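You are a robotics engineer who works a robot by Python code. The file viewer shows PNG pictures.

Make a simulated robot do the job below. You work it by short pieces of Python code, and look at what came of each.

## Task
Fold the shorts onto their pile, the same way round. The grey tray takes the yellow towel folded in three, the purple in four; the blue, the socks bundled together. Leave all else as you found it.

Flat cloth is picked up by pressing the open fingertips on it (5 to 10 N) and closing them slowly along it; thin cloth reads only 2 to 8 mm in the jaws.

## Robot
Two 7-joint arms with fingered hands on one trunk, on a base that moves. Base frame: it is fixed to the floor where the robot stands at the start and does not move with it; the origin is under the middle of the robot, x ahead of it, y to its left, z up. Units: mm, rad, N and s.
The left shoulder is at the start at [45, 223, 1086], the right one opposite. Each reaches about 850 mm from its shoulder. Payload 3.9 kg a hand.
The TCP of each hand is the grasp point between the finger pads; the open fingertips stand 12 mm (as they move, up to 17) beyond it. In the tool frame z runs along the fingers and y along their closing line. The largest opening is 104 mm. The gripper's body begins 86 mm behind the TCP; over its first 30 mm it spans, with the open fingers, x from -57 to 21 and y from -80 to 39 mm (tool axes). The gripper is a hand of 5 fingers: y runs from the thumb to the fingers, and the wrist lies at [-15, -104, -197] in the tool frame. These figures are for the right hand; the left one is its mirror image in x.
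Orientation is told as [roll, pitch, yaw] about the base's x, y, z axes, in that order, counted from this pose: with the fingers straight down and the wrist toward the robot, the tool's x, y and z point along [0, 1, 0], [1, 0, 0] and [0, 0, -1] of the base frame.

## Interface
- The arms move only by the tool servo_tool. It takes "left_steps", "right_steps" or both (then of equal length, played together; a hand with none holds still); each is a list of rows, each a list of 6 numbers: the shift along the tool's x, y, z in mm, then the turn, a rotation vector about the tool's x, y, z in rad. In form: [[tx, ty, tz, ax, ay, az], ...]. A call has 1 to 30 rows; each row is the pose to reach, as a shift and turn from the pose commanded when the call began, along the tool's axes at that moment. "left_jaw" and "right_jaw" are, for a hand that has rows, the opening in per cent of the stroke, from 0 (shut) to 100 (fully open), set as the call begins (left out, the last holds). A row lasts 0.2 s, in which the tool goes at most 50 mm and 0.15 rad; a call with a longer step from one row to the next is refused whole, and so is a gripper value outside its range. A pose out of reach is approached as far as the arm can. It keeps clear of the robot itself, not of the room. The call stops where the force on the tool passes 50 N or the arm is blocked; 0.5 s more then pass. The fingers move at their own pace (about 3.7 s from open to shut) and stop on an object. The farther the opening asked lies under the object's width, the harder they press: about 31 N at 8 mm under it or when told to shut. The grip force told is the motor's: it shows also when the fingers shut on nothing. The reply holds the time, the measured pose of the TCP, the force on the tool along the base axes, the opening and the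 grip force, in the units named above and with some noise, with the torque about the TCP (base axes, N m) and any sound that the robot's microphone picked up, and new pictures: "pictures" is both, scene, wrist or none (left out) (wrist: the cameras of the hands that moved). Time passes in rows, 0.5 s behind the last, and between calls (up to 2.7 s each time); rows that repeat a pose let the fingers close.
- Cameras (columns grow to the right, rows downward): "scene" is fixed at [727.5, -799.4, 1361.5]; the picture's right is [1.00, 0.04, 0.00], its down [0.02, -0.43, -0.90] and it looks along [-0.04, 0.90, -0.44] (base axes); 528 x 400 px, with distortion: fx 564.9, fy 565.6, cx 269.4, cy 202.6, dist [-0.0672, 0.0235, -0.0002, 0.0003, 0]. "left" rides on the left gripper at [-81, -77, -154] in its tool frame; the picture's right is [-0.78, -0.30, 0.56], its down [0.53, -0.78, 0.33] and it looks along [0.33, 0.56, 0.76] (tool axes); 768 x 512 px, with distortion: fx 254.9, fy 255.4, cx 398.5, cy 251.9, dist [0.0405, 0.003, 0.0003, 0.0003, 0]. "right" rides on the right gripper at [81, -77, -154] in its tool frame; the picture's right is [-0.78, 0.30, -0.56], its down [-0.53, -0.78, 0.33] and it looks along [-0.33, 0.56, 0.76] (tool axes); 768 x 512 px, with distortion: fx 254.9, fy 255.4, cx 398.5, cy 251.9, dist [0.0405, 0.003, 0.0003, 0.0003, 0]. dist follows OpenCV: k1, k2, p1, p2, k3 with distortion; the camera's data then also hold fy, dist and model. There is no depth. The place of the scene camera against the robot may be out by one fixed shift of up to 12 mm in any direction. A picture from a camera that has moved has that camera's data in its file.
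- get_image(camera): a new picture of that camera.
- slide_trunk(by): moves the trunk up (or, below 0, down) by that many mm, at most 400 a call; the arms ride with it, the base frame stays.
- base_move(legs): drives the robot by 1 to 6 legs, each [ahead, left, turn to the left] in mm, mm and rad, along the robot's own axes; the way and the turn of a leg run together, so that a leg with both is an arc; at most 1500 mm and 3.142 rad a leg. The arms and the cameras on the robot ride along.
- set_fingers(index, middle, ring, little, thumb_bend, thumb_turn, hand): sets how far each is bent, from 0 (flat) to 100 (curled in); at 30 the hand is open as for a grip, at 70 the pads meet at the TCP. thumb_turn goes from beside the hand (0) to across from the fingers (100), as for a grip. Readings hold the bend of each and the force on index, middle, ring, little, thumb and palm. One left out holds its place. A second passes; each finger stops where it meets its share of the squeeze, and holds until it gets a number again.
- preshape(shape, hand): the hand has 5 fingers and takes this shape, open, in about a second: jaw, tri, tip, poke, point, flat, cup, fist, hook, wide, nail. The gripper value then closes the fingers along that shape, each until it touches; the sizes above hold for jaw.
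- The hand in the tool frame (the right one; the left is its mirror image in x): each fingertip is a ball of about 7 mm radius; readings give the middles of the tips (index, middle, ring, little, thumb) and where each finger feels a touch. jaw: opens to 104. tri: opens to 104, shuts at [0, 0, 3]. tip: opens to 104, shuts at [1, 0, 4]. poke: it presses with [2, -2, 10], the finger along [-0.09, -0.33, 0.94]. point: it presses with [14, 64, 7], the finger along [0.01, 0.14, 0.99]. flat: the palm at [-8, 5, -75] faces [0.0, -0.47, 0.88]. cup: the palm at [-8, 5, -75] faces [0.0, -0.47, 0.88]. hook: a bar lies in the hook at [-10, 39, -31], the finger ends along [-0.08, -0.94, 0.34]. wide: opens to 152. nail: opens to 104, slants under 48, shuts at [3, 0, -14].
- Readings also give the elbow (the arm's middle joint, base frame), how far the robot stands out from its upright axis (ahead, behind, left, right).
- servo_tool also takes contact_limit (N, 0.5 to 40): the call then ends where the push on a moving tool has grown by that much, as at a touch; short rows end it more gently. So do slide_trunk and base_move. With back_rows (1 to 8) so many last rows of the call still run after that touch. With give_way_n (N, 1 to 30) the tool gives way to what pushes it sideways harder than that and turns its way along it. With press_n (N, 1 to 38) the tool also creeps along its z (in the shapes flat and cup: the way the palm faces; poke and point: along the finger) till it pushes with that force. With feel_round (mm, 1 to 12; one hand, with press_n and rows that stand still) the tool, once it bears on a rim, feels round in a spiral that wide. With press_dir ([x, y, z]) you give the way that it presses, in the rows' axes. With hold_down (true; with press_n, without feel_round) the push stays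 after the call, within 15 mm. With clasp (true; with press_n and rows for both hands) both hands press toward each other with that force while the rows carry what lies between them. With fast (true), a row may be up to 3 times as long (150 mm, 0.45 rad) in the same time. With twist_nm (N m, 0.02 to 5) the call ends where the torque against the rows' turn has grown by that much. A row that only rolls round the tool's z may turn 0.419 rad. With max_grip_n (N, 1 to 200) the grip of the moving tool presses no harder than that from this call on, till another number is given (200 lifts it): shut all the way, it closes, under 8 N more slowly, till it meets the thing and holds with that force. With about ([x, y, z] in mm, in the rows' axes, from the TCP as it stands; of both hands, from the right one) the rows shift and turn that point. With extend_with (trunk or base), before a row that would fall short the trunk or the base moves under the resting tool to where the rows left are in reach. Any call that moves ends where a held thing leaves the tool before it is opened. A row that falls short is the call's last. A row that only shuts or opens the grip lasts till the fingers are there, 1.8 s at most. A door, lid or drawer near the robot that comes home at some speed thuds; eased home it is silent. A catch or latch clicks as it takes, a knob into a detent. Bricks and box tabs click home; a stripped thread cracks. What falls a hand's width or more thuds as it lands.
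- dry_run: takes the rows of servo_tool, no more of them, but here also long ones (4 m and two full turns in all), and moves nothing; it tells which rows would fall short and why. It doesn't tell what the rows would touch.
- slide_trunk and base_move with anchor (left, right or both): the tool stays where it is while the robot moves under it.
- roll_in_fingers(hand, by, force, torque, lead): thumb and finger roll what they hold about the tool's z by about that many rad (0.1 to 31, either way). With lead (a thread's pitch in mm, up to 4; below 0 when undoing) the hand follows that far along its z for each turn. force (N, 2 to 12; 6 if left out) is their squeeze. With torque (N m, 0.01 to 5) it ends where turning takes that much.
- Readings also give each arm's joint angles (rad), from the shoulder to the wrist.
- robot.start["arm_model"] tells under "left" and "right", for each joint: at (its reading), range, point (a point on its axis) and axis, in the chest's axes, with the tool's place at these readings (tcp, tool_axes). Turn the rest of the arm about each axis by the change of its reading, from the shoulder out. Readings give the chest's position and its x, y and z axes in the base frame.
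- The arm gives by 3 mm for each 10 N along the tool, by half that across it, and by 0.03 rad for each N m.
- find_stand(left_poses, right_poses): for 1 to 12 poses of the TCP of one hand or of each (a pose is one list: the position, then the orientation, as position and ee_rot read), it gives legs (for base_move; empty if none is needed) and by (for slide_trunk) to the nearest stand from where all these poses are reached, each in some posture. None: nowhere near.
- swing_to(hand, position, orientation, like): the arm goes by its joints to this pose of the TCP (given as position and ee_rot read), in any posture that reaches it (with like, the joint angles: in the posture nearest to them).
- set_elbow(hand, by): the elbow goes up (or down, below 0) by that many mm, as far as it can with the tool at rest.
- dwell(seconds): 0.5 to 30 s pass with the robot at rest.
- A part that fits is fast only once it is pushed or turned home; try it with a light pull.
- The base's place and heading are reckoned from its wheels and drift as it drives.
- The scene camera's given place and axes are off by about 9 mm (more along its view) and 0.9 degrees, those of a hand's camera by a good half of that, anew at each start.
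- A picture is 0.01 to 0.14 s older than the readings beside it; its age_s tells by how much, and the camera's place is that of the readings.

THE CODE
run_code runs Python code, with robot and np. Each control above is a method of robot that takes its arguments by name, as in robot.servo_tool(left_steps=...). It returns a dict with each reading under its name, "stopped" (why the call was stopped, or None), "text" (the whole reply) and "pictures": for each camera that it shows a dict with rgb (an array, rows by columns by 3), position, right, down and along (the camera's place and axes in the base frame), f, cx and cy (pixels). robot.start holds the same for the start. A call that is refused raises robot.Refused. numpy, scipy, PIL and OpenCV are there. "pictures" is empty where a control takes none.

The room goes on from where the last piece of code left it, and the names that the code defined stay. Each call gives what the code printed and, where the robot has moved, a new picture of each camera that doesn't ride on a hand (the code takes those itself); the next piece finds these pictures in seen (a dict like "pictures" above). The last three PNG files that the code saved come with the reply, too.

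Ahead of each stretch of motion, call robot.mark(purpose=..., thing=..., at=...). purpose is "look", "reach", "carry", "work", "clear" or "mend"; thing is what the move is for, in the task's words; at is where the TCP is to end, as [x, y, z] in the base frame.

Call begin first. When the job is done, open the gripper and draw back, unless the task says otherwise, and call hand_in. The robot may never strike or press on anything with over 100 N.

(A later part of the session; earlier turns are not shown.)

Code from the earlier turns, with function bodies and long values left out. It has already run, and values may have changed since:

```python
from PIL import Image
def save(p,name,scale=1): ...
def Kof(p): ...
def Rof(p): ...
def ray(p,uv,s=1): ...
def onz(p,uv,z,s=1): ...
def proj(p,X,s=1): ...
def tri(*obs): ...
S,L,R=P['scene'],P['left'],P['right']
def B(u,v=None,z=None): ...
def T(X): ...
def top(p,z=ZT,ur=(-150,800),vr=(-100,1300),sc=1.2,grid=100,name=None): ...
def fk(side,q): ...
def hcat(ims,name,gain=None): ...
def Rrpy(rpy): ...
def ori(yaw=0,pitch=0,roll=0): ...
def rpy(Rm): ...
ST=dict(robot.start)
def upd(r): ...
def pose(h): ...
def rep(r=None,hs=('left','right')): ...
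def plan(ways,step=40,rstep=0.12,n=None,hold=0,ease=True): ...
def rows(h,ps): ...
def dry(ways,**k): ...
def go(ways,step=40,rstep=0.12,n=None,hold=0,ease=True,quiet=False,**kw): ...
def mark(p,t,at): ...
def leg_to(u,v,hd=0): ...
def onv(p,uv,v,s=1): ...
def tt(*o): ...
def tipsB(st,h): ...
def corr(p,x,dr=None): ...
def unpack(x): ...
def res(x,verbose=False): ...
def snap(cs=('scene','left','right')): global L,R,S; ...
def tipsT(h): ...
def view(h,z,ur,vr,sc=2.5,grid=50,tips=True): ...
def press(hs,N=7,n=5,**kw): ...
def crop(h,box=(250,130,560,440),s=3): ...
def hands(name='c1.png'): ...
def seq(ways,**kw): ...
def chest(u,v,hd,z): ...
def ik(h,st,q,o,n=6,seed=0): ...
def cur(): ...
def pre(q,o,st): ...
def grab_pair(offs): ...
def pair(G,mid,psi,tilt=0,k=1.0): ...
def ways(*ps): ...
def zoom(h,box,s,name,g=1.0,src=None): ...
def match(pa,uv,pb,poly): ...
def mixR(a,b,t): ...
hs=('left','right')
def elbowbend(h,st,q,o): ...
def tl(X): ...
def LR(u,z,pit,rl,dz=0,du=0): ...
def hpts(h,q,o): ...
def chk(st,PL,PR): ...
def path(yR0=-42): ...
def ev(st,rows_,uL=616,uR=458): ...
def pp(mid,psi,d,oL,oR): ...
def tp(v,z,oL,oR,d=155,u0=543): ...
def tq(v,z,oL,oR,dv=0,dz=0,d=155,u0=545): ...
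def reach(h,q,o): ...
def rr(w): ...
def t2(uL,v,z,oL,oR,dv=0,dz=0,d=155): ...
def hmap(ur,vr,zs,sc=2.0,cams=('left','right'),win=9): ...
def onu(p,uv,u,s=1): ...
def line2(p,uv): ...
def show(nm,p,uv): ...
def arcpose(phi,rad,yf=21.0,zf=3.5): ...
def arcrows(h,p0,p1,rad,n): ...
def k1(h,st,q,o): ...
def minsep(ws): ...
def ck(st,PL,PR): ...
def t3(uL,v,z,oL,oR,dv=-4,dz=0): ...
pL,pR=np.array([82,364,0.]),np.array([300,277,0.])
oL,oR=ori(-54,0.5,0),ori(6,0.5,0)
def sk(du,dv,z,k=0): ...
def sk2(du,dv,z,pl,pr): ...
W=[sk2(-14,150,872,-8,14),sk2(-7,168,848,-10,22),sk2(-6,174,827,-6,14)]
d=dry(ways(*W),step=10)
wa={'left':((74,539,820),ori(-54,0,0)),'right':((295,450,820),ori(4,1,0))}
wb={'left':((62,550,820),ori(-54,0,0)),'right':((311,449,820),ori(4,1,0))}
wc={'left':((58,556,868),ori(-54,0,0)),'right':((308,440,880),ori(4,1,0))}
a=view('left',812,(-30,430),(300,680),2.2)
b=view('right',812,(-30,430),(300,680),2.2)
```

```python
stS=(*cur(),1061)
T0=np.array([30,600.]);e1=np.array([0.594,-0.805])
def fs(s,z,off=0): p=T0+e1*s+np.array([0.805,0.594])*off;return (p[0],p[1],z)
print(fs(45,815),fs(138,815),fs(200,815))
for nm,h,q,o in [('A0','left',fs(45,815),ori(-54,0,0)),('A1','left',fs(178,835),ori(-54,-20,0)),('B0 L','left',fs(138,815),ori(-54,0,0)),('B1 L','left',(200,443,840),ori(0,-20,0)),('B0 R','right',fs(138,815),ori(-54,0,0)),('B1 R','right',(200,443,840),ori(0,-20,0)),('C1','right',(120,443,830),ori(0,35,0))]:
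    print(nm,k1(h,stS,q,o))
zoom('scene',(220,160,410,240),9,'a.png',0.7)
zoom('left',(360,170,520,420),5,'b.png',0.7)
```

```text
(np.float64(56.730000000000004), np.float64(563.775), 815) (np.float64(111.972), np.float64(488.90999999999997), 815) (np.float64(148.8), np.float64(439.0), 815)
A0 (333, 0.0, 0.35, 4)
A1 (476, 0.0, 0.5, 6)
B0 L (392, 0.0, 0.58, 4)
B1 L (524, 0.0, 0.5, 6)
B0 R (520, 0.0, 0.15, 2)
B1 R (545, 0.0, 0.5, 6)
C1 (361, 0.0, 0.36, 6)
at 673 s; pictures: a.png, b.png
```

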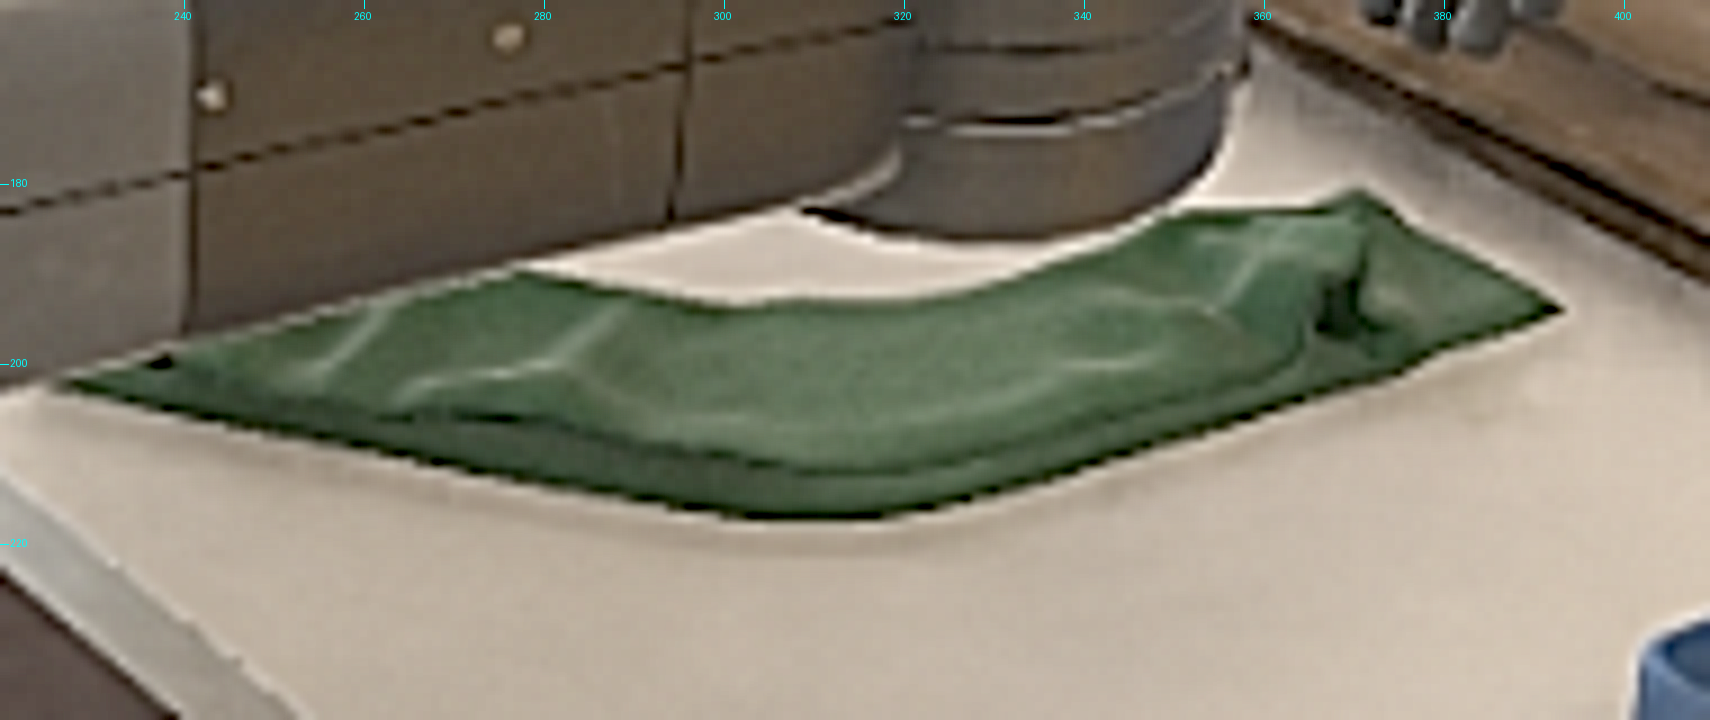

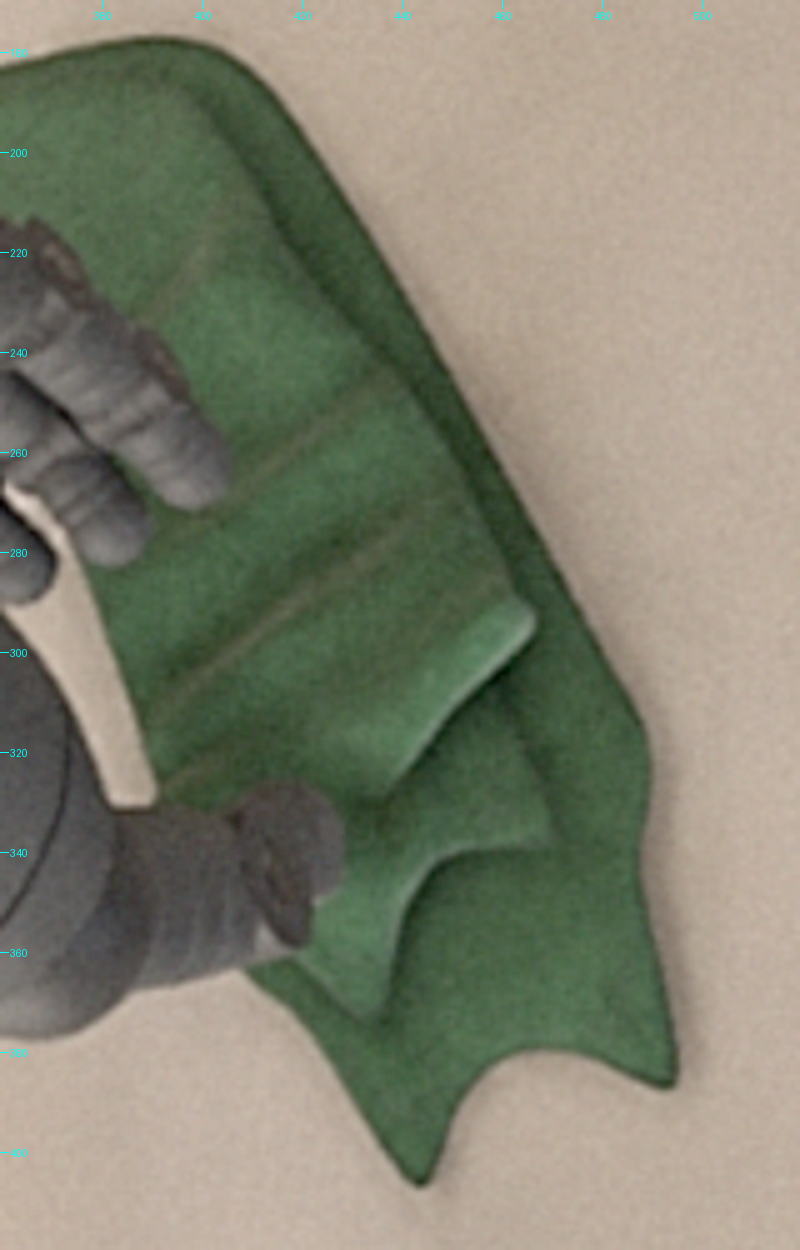

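```python
snap(['scene','left','right'])
from PIL import Image
Image.fromarray(S['rgb']).resize((1056,800),Image.LANCZOS).save('s.png')
Image.fromarray(L['rgb']).save('l.png')
Image.fromarray(R['rgb']).save('r.png')
print(pose('left'),pose('right'))
```

```text
(array([607.4, 351.9, 867.6]), array([[ 0.327,  0.945,  0.002],
       [ 0.945, -0.327, -0.001],
       [ 0.   ,  0.002, -1.   ]])) (array([878.1, 400.2, 880. ]), array([[-0.628,  0.778,  0.018],
       [ 0.778,  0.628,  0.011],
       [-0.003,  0.021, -1.   ]]))
at 673 s; pictures: s.png, l.png, r.png
```

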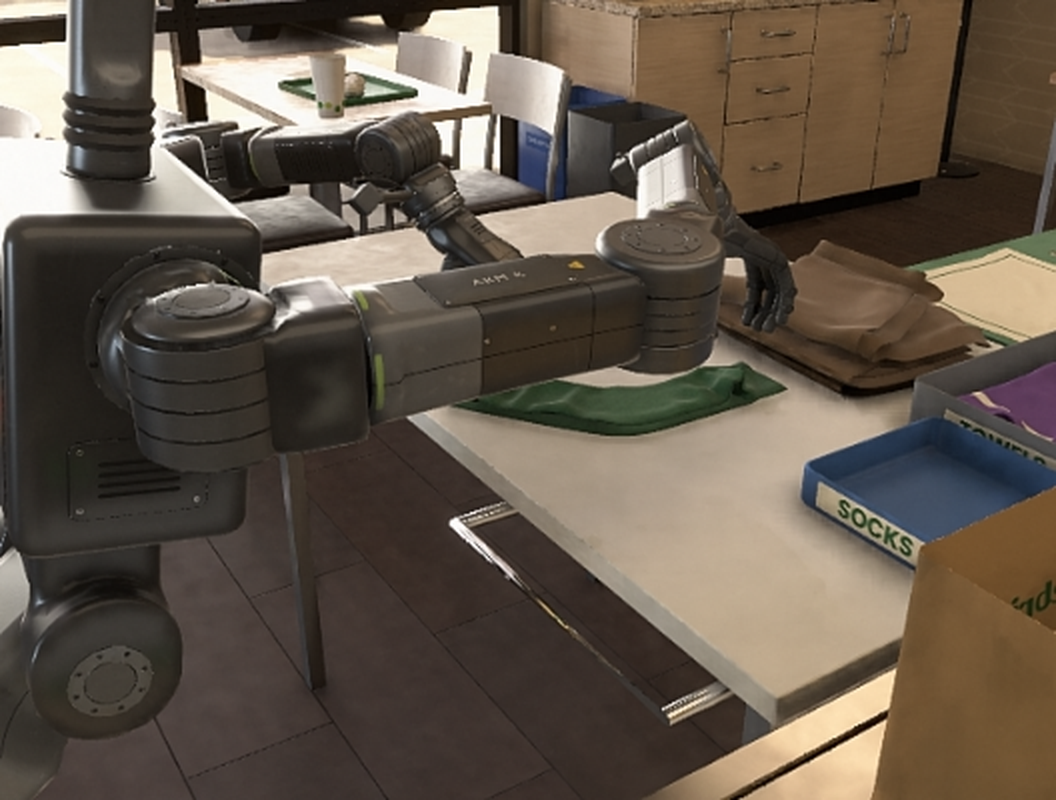

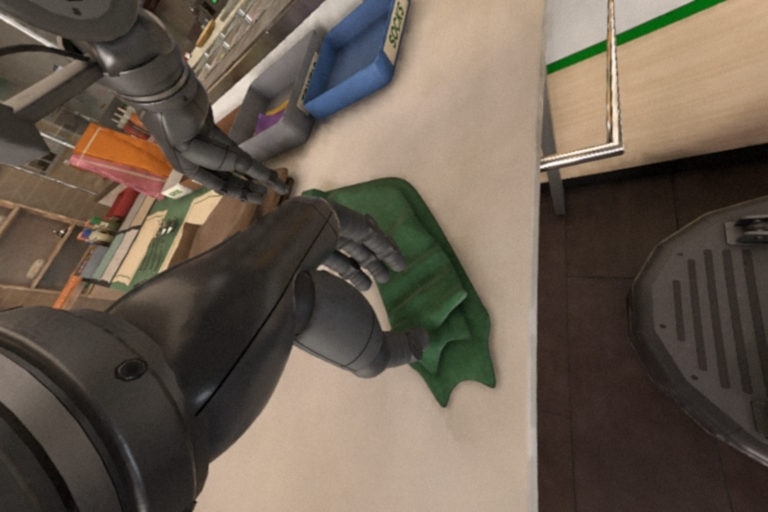

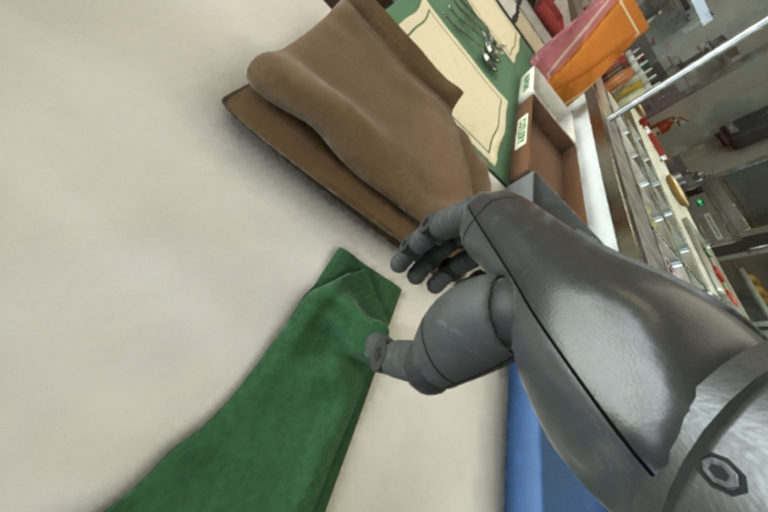

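```python
a=view('left',808,(-40,400),(330,680),2.0);b=view('right',808,(-40,400),(330,680),2.0)
hcat([a,b],'a.png',0.8)
zoom('left',(290,160,520,420),4,'b.png',0.7)
print(T(pose('left')[0]),T(pose('right')[0]))
print(tipsT('left'))
print(ST['text'] if 'text' in ST else list(ST.keys()))
```

```text
[ 57.987 555.288 867.6  ] [307.766 440.301 880.   ]
[[ 69.782 528.238 864.058]
 [ 84.131 538.941 862.857]
 [ 98.019 548.579 867.558]
 [110.776 555.185 880.262]
 [ 40.11  578.63  864.141]]
time_s: 673.4
left_position: [607.4, 351.9, 867.6]
left_ee_rot: [0.0, -0.002, -0.333]
left_wrist_force: [0.1, 0.1, -0.1]
left_moment: [-0.01, 0.02, -0.01]
left_finger_gap: 43.9
left_gripper_force: 0.1
left_shape: jaw
left_bend: [53.0, 53.0, 53.0, 54.0, 53.0, 100.0]
left_finger forces: [0.0, 0.0, 0.1, 0.1, 0.0, 0.0]
left_fingertips: [[-6.4, 28.8, 3.6], [11.5, 28.6, 4.8], [28.4, 29.0, 0.1], [42.6, 31.2, -12.6], [-0.7, -29.4, 3.4]]
left_joint angles: [1.489, 1.012, -1.239, 2.18, 1.4, -1.11, 0.216]
left_elbow: [245.0, 531.0, 1015.0]
right_position: [878.1, 400.2, 880.0]
right_ee_rot: [-0.003, -0.021, 0.679]
right_wrist_force: [0.1, -0.6, 0.0]
right_moment: [0.09, 0.0, 0.05]
right_finger_gap: 43.6
right_gripper_force: 0.1
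right_shape: jaw
right_bend: [53.0, 53.0, 53.0, 53.0, 54.0, 100.0]
right_finger forces: [0.0, 0.0, 0.1, 0.0, 0.1, 0.1]
right_fingertips: [[5.7, 28.1, 3.2], [-11.5, 29.1, 4.1], [-28.2, 28.7, 0.8], [-43.4, 31.6, -11.8], [0.2, -30.1, 3.4]]
right_joint angles: [1.728, 0.106, -1.478, 1.063, 0.984, -1.239, 0.96]
right_elbow: [780.0, 17.0, 1054.0]
left joints allow a turn about the tool's z of: [3.316, -2.443]
right joints allow a turn about the tool's z of: [0.873, -1.222]
trunk travel left (down, up): [-179.0, 213.0]
robot x, y, heading: [332.4, -11.4, 0.61]
stands out: [750.0, 420.0, 560.0, 310.0]
chest position: [344.4, 2.8, 1060.2]
chest axes: [[0.8069, 0.5674, -0.1642], [-0.5754, 0.8179, -0.0013], [0.1336, 0.0955, 0.9864]]
at 673 s; pictures: a.png, b.png
```

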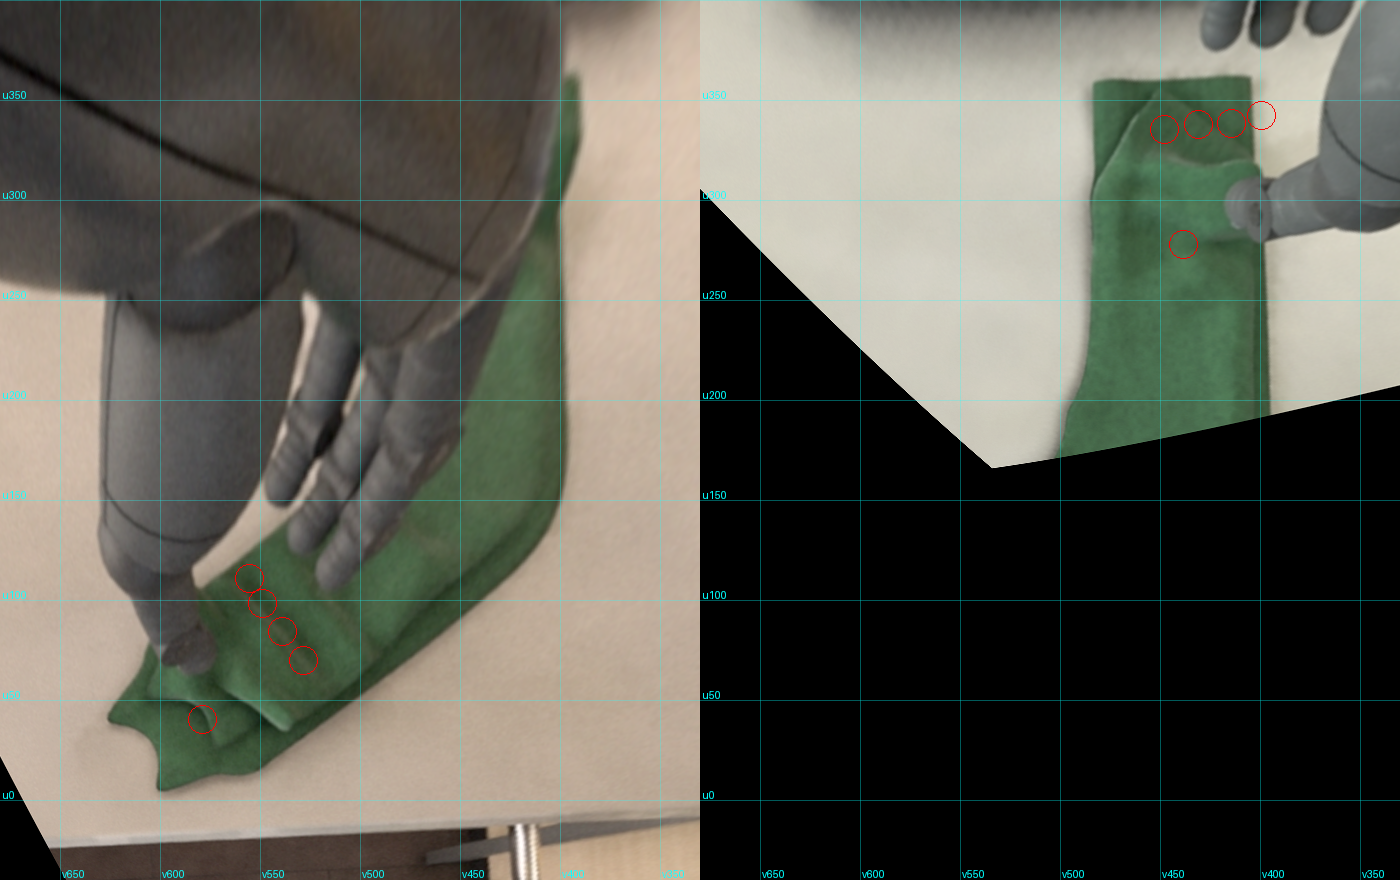

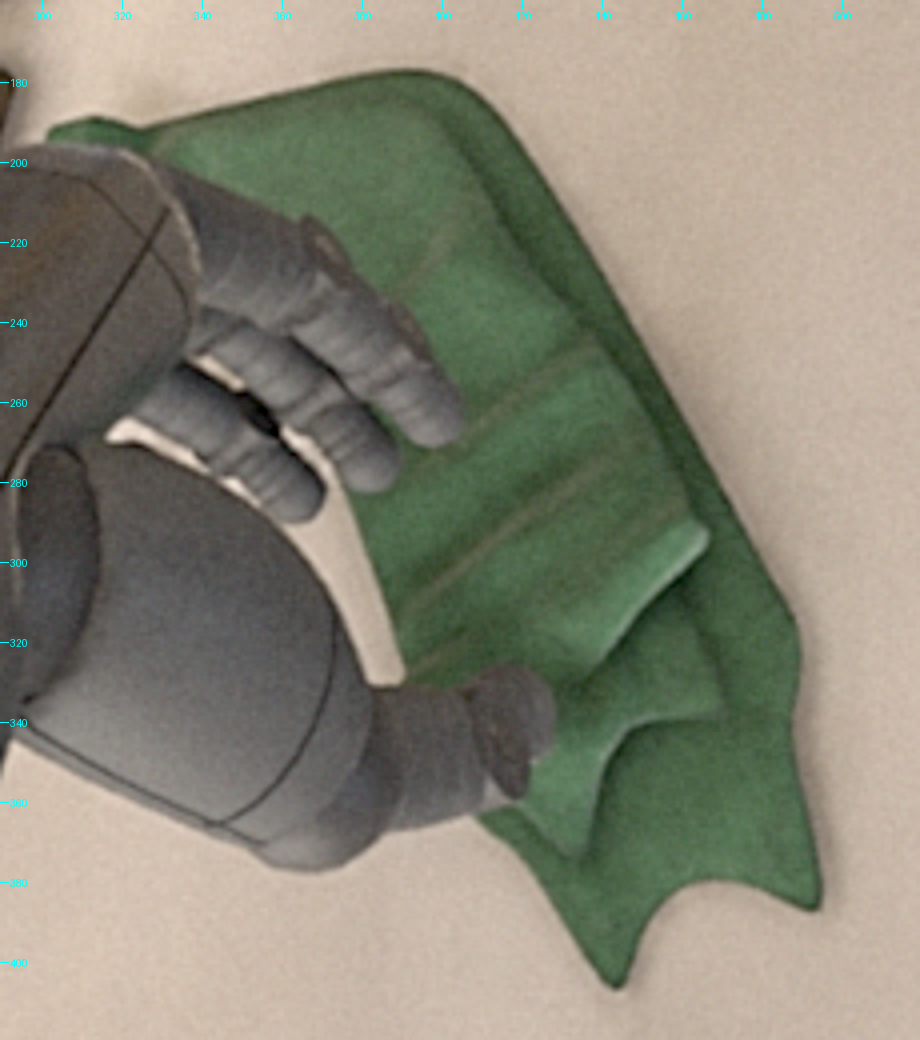

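```python
mark('reach','socks',fs(45,815))
oA=ori(-54,0,0)
r=go({'left':[(fs(45,826,-2),oA)]},step=25)
r=press(['left'],6,7)
print(ST['left_finger forces'])
```

```text
left T [ 55.  563.4 826.2] yaw/pitch/roll [-53.9  -0.    0.1] F [0.  0.2 0.1] gap 43.9 grip 0.1 ff [0.1, 0.0, 0.0, 0.0, 0.0, 0.0] elb [-150.  916.  999.]
t 674.3 base [-375.  414.] 0.1 chest [-357.  419. 1060.] [-179.0, 213.0]
left T [ 55.4 562.6 814.7] yaw/pitch/roll [-53.9   0.1   0.4] F [-0.7  0.1  5.2] gap 43.6 grip 0.0 ff [0.1, 0.0, 0.0, 0.1, 0.1, 0.1] elb [-150.  915.  994.]
t 676.0 base [-375.  414.] 0.1 chest [-358.  419. 1060.] [-179.0, 213.0]
[0.1, 0.0, 0.0, 0.1, 0.1, 0.1]
at 676 s; pictures: scene
```

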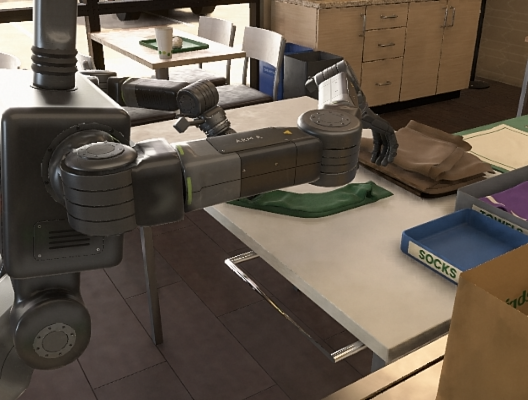

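```python
mark('work','socks',fs(45,815))
r=press(['left'],7,10,left_jaw=0,max_grip_n=14)
snap(['left'])
zoom('left',(290,160,520,420),4,'b.png',0.7)
print(tipsT('left'))
```

```text
left T [ 55.6 563.  815.1] yaw/pitch/roll [-53.9   0.1   0.4] F [-0.1 -0.3  6.9] gap 0.0 grip 13.8 ff [0.1, 0.0, 0.1, 0.0, 0.0, 0.1] elb [-151.  915.  994.]
t 680.3 base [-375.  414.] 0.1 chest [-358.  419. 1060.] [-179.0, 213.0]
[[ 55.272 552.66  811.572]
 [ 68.161 564.527 810.79 ]
 [ 79.666 578.739 815.504]
 [ 91.05  586.571 827.902]
 [ 49.192 571.367 810.877]]
at 680 s; pictures: scene, b.png
```

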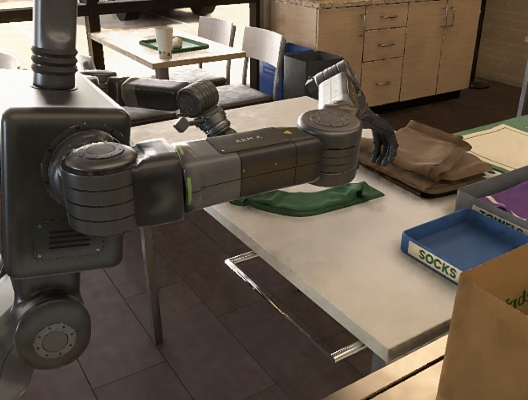

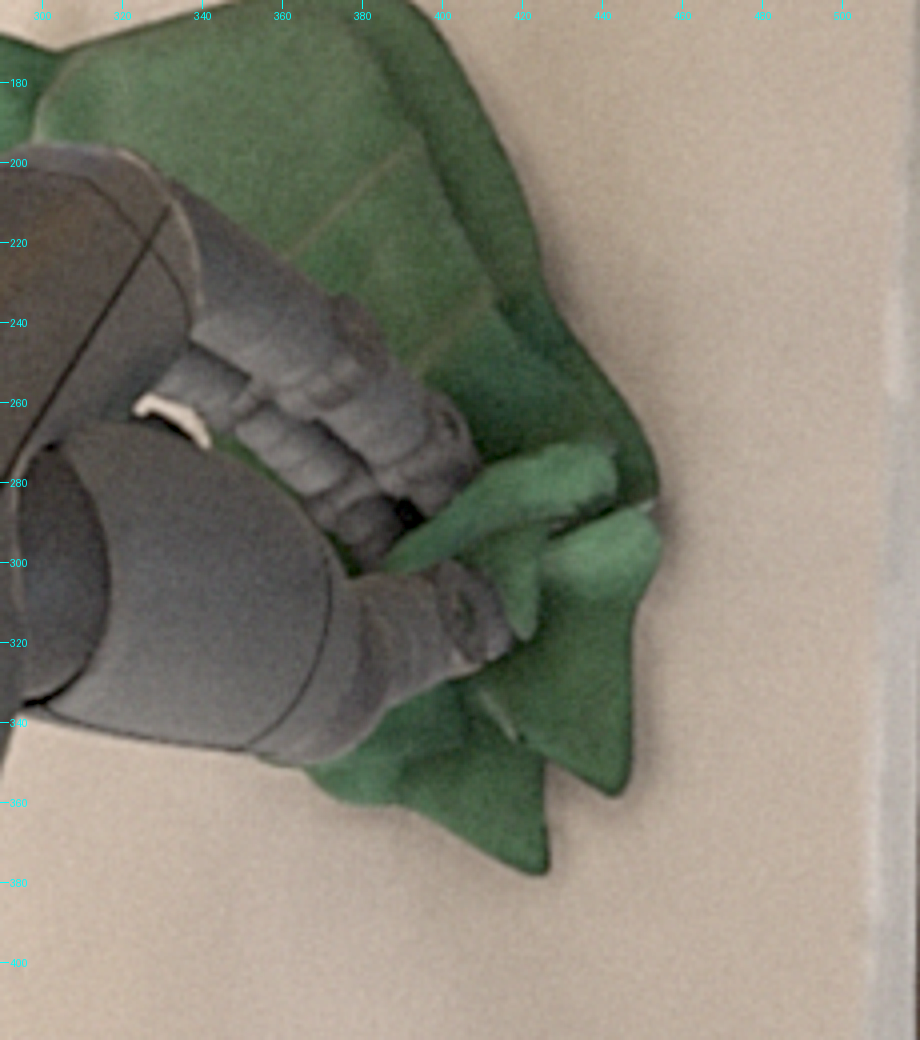

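```python
w1={'left':[(fs(52,840,-2),ori(-54,0,0)),(fs(80,866,-2),ori(-54,-4,0)),(fs(110,876,-2),ori(-54,-8,0))]}
d=dry(w1,step=20)
if 'every row' in d['text']:
    mark('work','socks',fs(178,838))
    r=go(w1,step=14)
    snap(['left','right','scene'])
    a=zoom('left',(290,160,520,420),3,None,0.7);b=zoom('scene',(200,150,400,260),5,None,0.7)
    hcat([a,b],'b.png')
    Image.fromarray(R['rgb']).save('r.png')
```

```text
7 rows: every row is in reach
left T [ 93.4 509.8 872. ] yaw/pitch/roll [-54.3  -8.3  -0.2] F [-0.1 -0.2  0. ] gap 0.0 grip 13.8 ff [0.1, 0.1, 0.0, 0.0, 0.0, 0.1] elb [ -68.  846. 1018.]
t 682.5 base [-375.  414.] 0.1 chest [-357.  419. 1060.] [-179.0, 213.0]
at 683 s; pictures: scene, b.png, r.png
```

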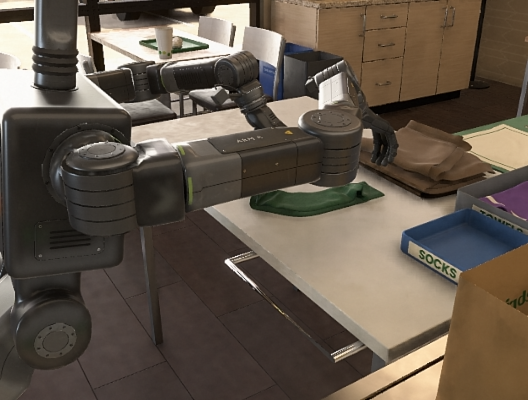

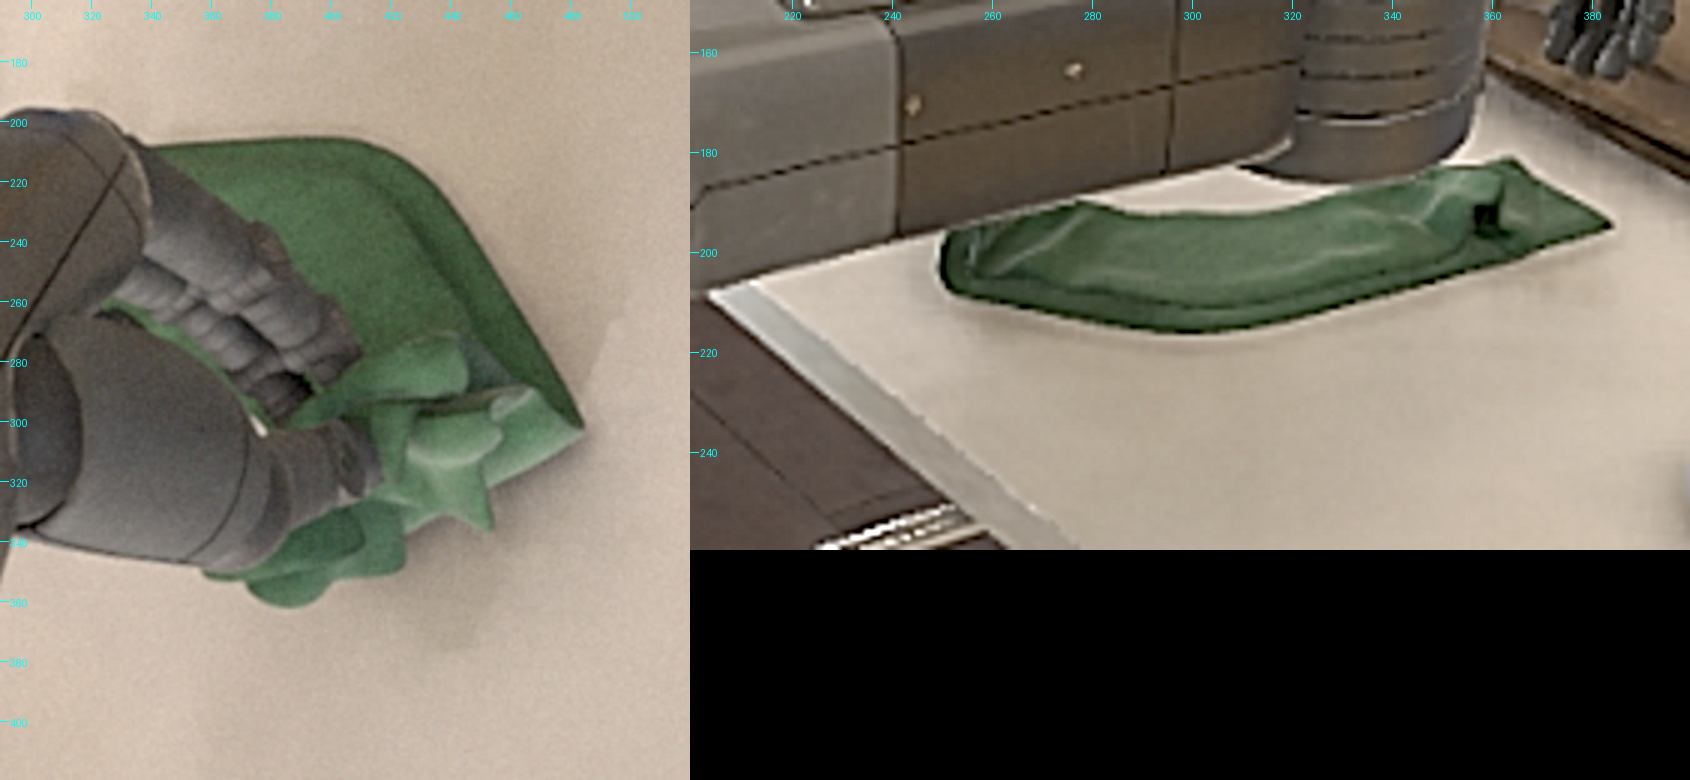

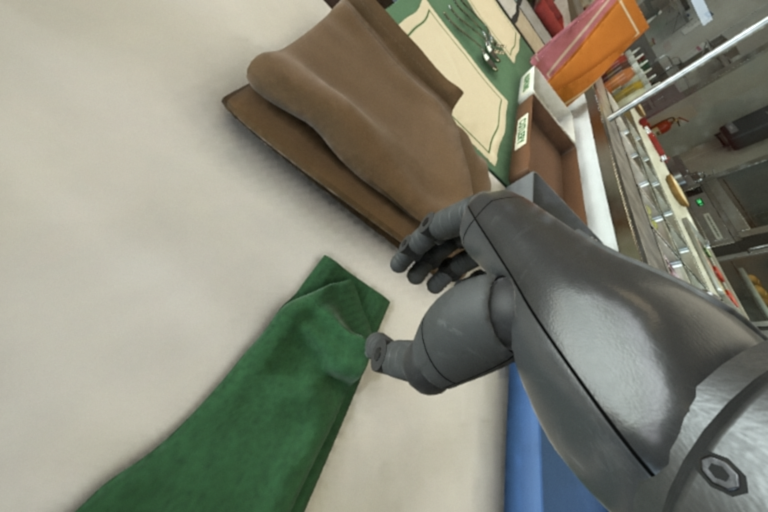

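```python
a=view('left',806,(-40,400),(330,680),1.5);b=view('right',806,(-40,400),(330,680),1.5);c=view('scene',804,(-40,400),(330,680),1.5)
hcat([a,b,c],'a.png',0.8)
```

```text
at 683 s; pictures: a.png
```

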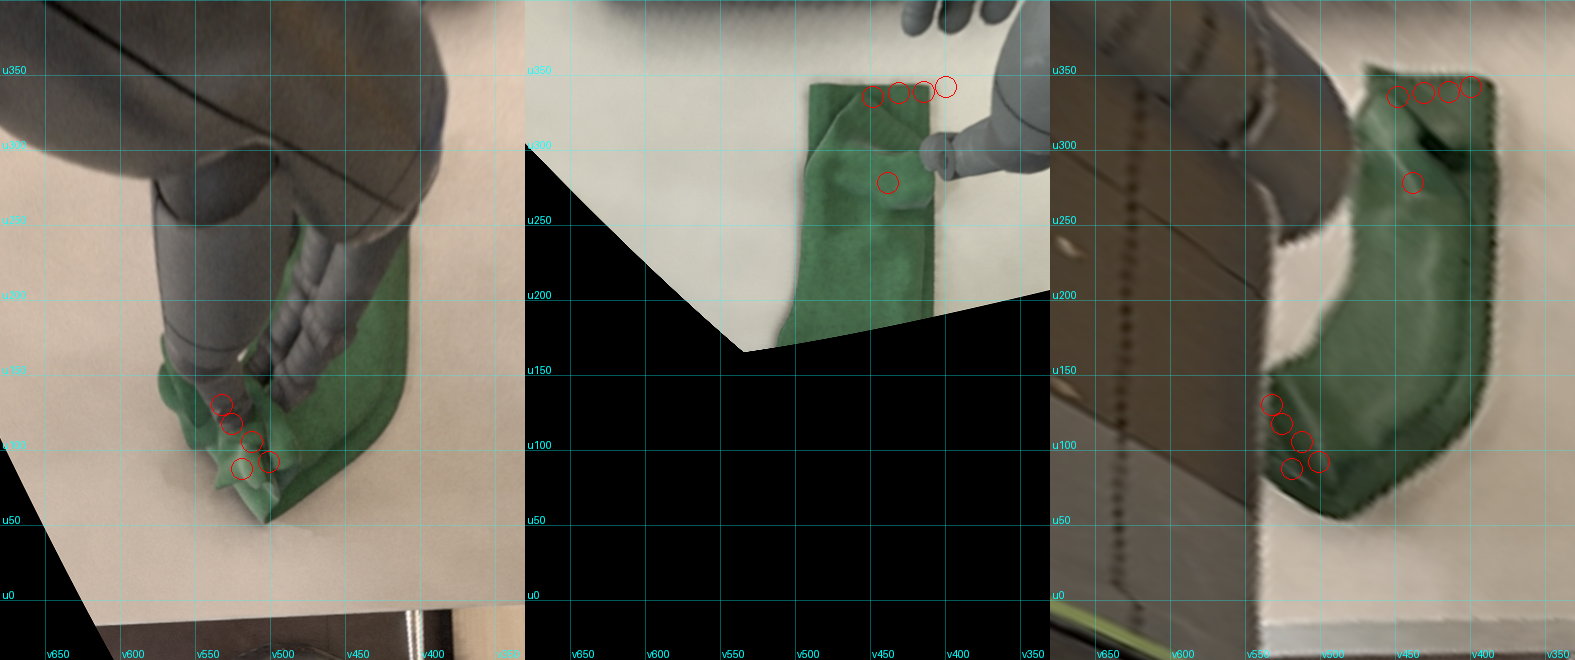

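```python
w1={'left':[(fs(138,864,-5),ori(-54,-14,0)),(fs(156,846,-7),ori(-54,-19,0)),(fs(162,834,-7),ori(-54,-20,0))]}
d=dry(w1,step=20)
print(rr({'left':w1['left'][-1],'right':(tuple(T(pose('right')[0])),pose('right')[1])}))
if 'every row' in d['text']:
    mark('work','socks',fs(162,834,-7))
    r=go(w1,step=12)
    snap(['left','right','scene'])
    a=zoom('left',(290,160,520,420),3,None,0.7);b=zoom('scene',(200,150,400,260),5,None,0.7)
    hcat([a,b],'b.png')
    a=view('left',806,(-40,400),(330,680),1.5);b=view('right',806,(-40,400),(330,680),1.5);c=view('scene',804,(-40,400),(330,680),1.5)
    hcat([a,b,c],'a.png',0.8)
```

```text
6 rows: every row is in reach
(458, 565, 69, ('lit3', 'thumb'))
left T [120.4 465.5 834.3] yaw/pitch/roll [-53.9 -20.1   0. ] F [-0.2 -0.1  0. ] gap 0.0 grip 14.3 ff [0.0, 0.0, 0.0, 0.0, 0.0, 0.0] elb [ -21.  768. 1019.]
t 685.0 base [-375.  414.] 0.1 chest [-357.  418. 1061.] [-179.0, 213.0]
at 685 s; pictures: scene, b.png, a.png
```

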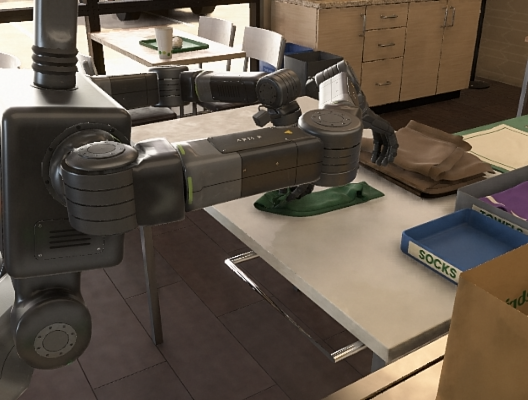

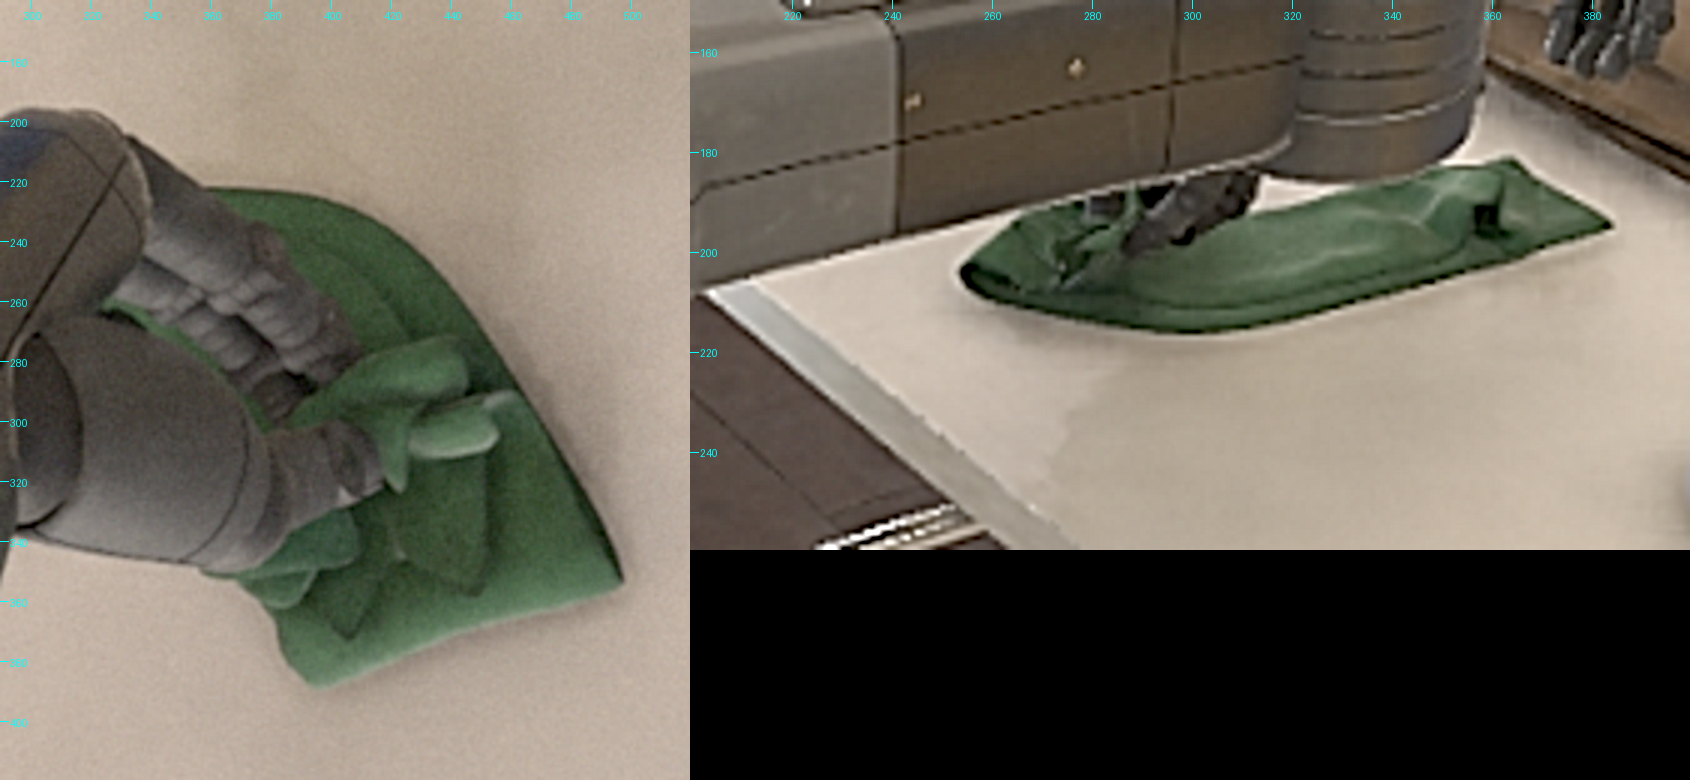

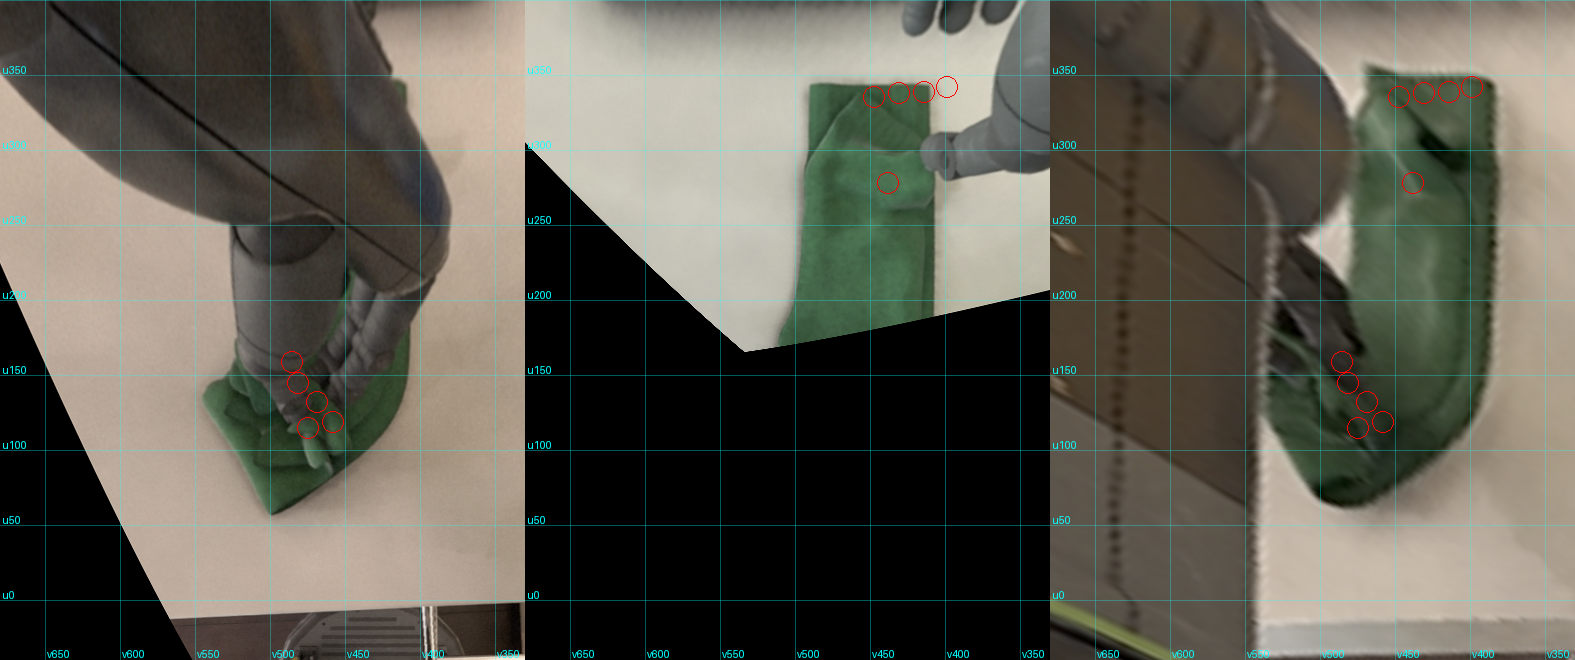

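```python
pr,Rr=pose('right');pr=T(pr)
mark('clear','socks',fs(125,872,-5))
r=seq({'left':[(fs(163,835,-7),ori(-54,-20,0),2),(fs(164,842,-7),ori(-54,-18,0),3),(fs(160,862,-7),ori(-54,-10,0),3)]},left_jaw=42)
snap(['left','right','scene'])
a=zoom('left',(290,160,520,420),3,None,0.7);b=zoom('scene',(200,150,400,260),5,None,0.7)
hcat([a,b],'b.png')
a=view('left',812,(-40,400),(330,680),1.5);b=view('right',806,(-40,400),(330,680),1.5);c=view('scene',804,(-40,400),(330,680),1.5)
hcat([a,b,c],'a.png',0.8)
```

```text
left T [119.9 467.6 862.2] yaw/pitch/roll [-53.9  -9.8   0.3] F [-0.1 -0.2 -0.1] gap 42.8 grip 0.1 ff [0.0, 0.1, 0.1, 0.0, 0.0, 0.0] elb [ -38.  801. 1018.]
t 687.0 base [-375.  414.] 0.1 chest [-357.  419. 1061.] [-179.0, 213.0]
at 687 s; pictures: scene, b.png, a.png
```

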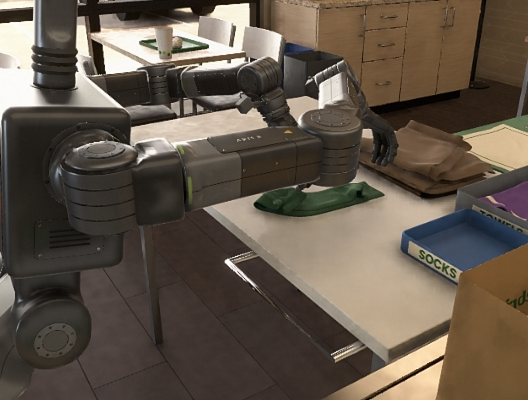

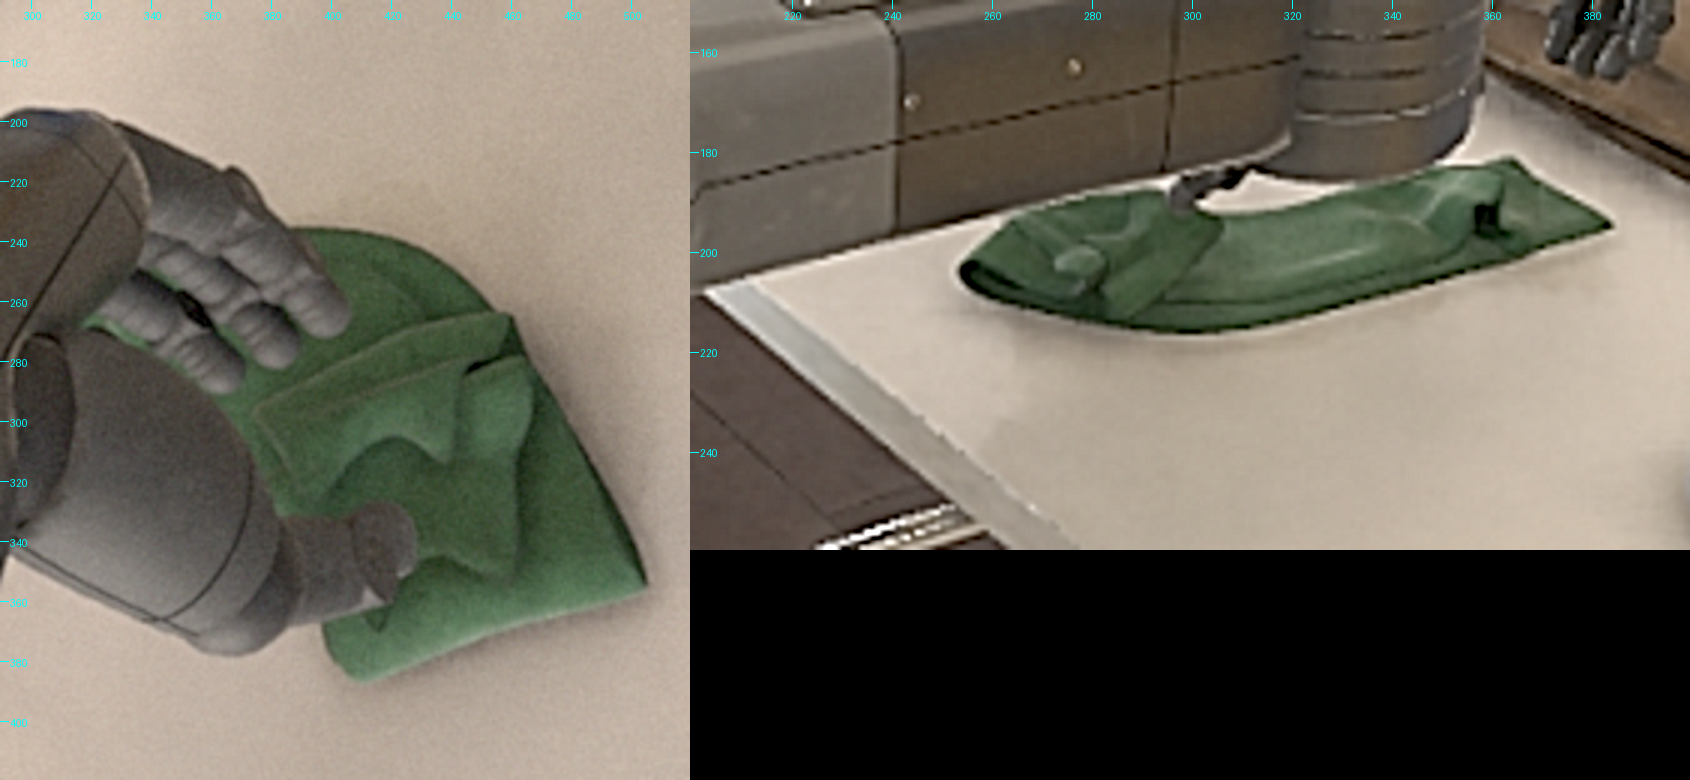

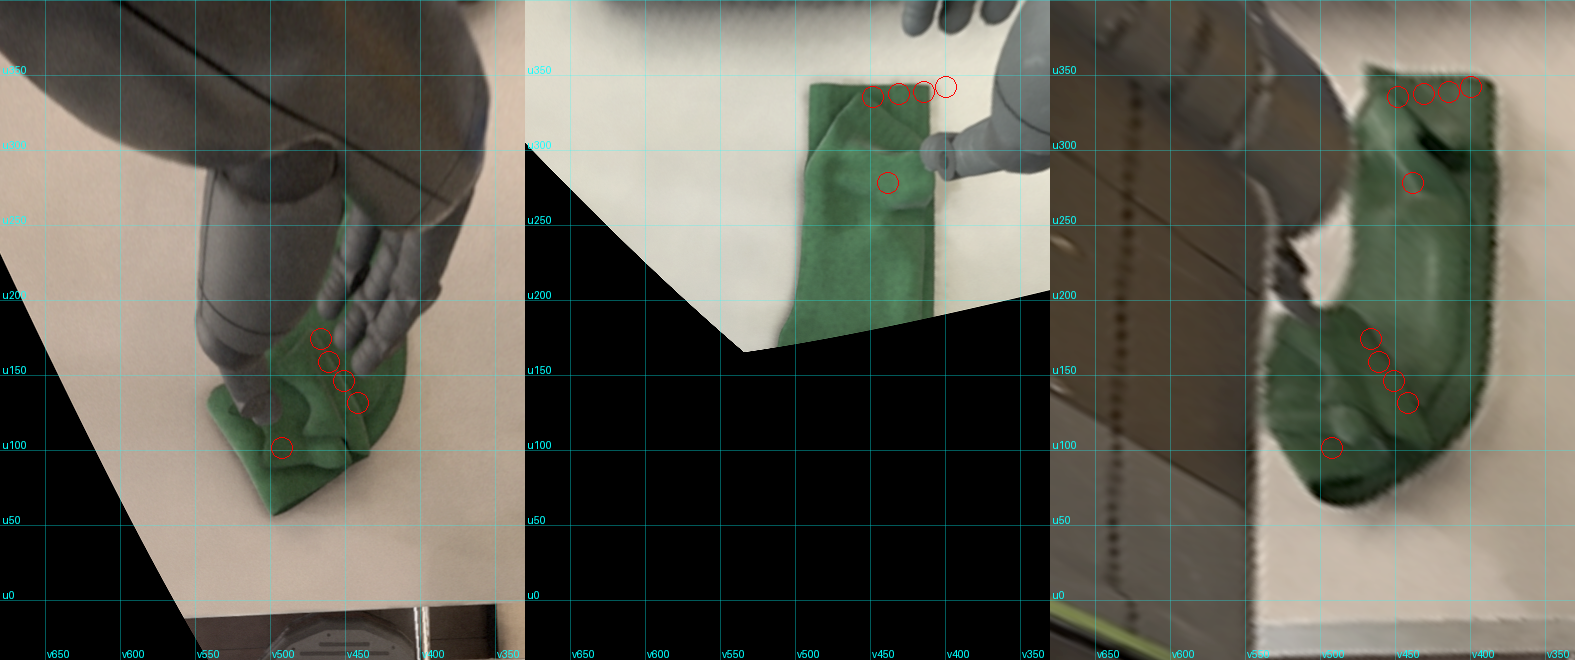

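```python
oB=ori(-57,8,0)
pB=fs(120,826,-4)
print(pB)
endL=((192,455,846),ori(0,-20,0))
for q in [(300,300,900),(300,270,900),(320,280,900),(300,240,900)]:
    print(q,rr({'left':endL,'right':(q,ori(0,0,0))}),rr({'left':((150,465,885),ori(-20,-10,0)),'right':(q,ori(0,0,0))}))
print(stS)
```

```text
(np.float64(98.06), np.float64(501.024), 826)
(300, 300, 900) (512, 523, 63, ('cam', 'cam')) (436, 523, 102, ('idx3', 'cam'))
(300, 270, 900) (512, 519, 67, ('cam', 'cam')) (436, 519, 120, ('idx3', 'cam'))
(320, 280, 900) (512, 540, 81, ('cam', 'cam')) (436, 540, 120, ('idx3', 'cam'))
(300, 240, 900) (512, 517, 82, ('cam', 'cam')) (436, 517, 142, ('idx3', 'cam'))
(np.float64(-375.2572709403447), np.float64(414.1817241337487), np.float64(0.11459155902616475), 1061)
at 687 s; pictures: none, as the robot has not moved
```

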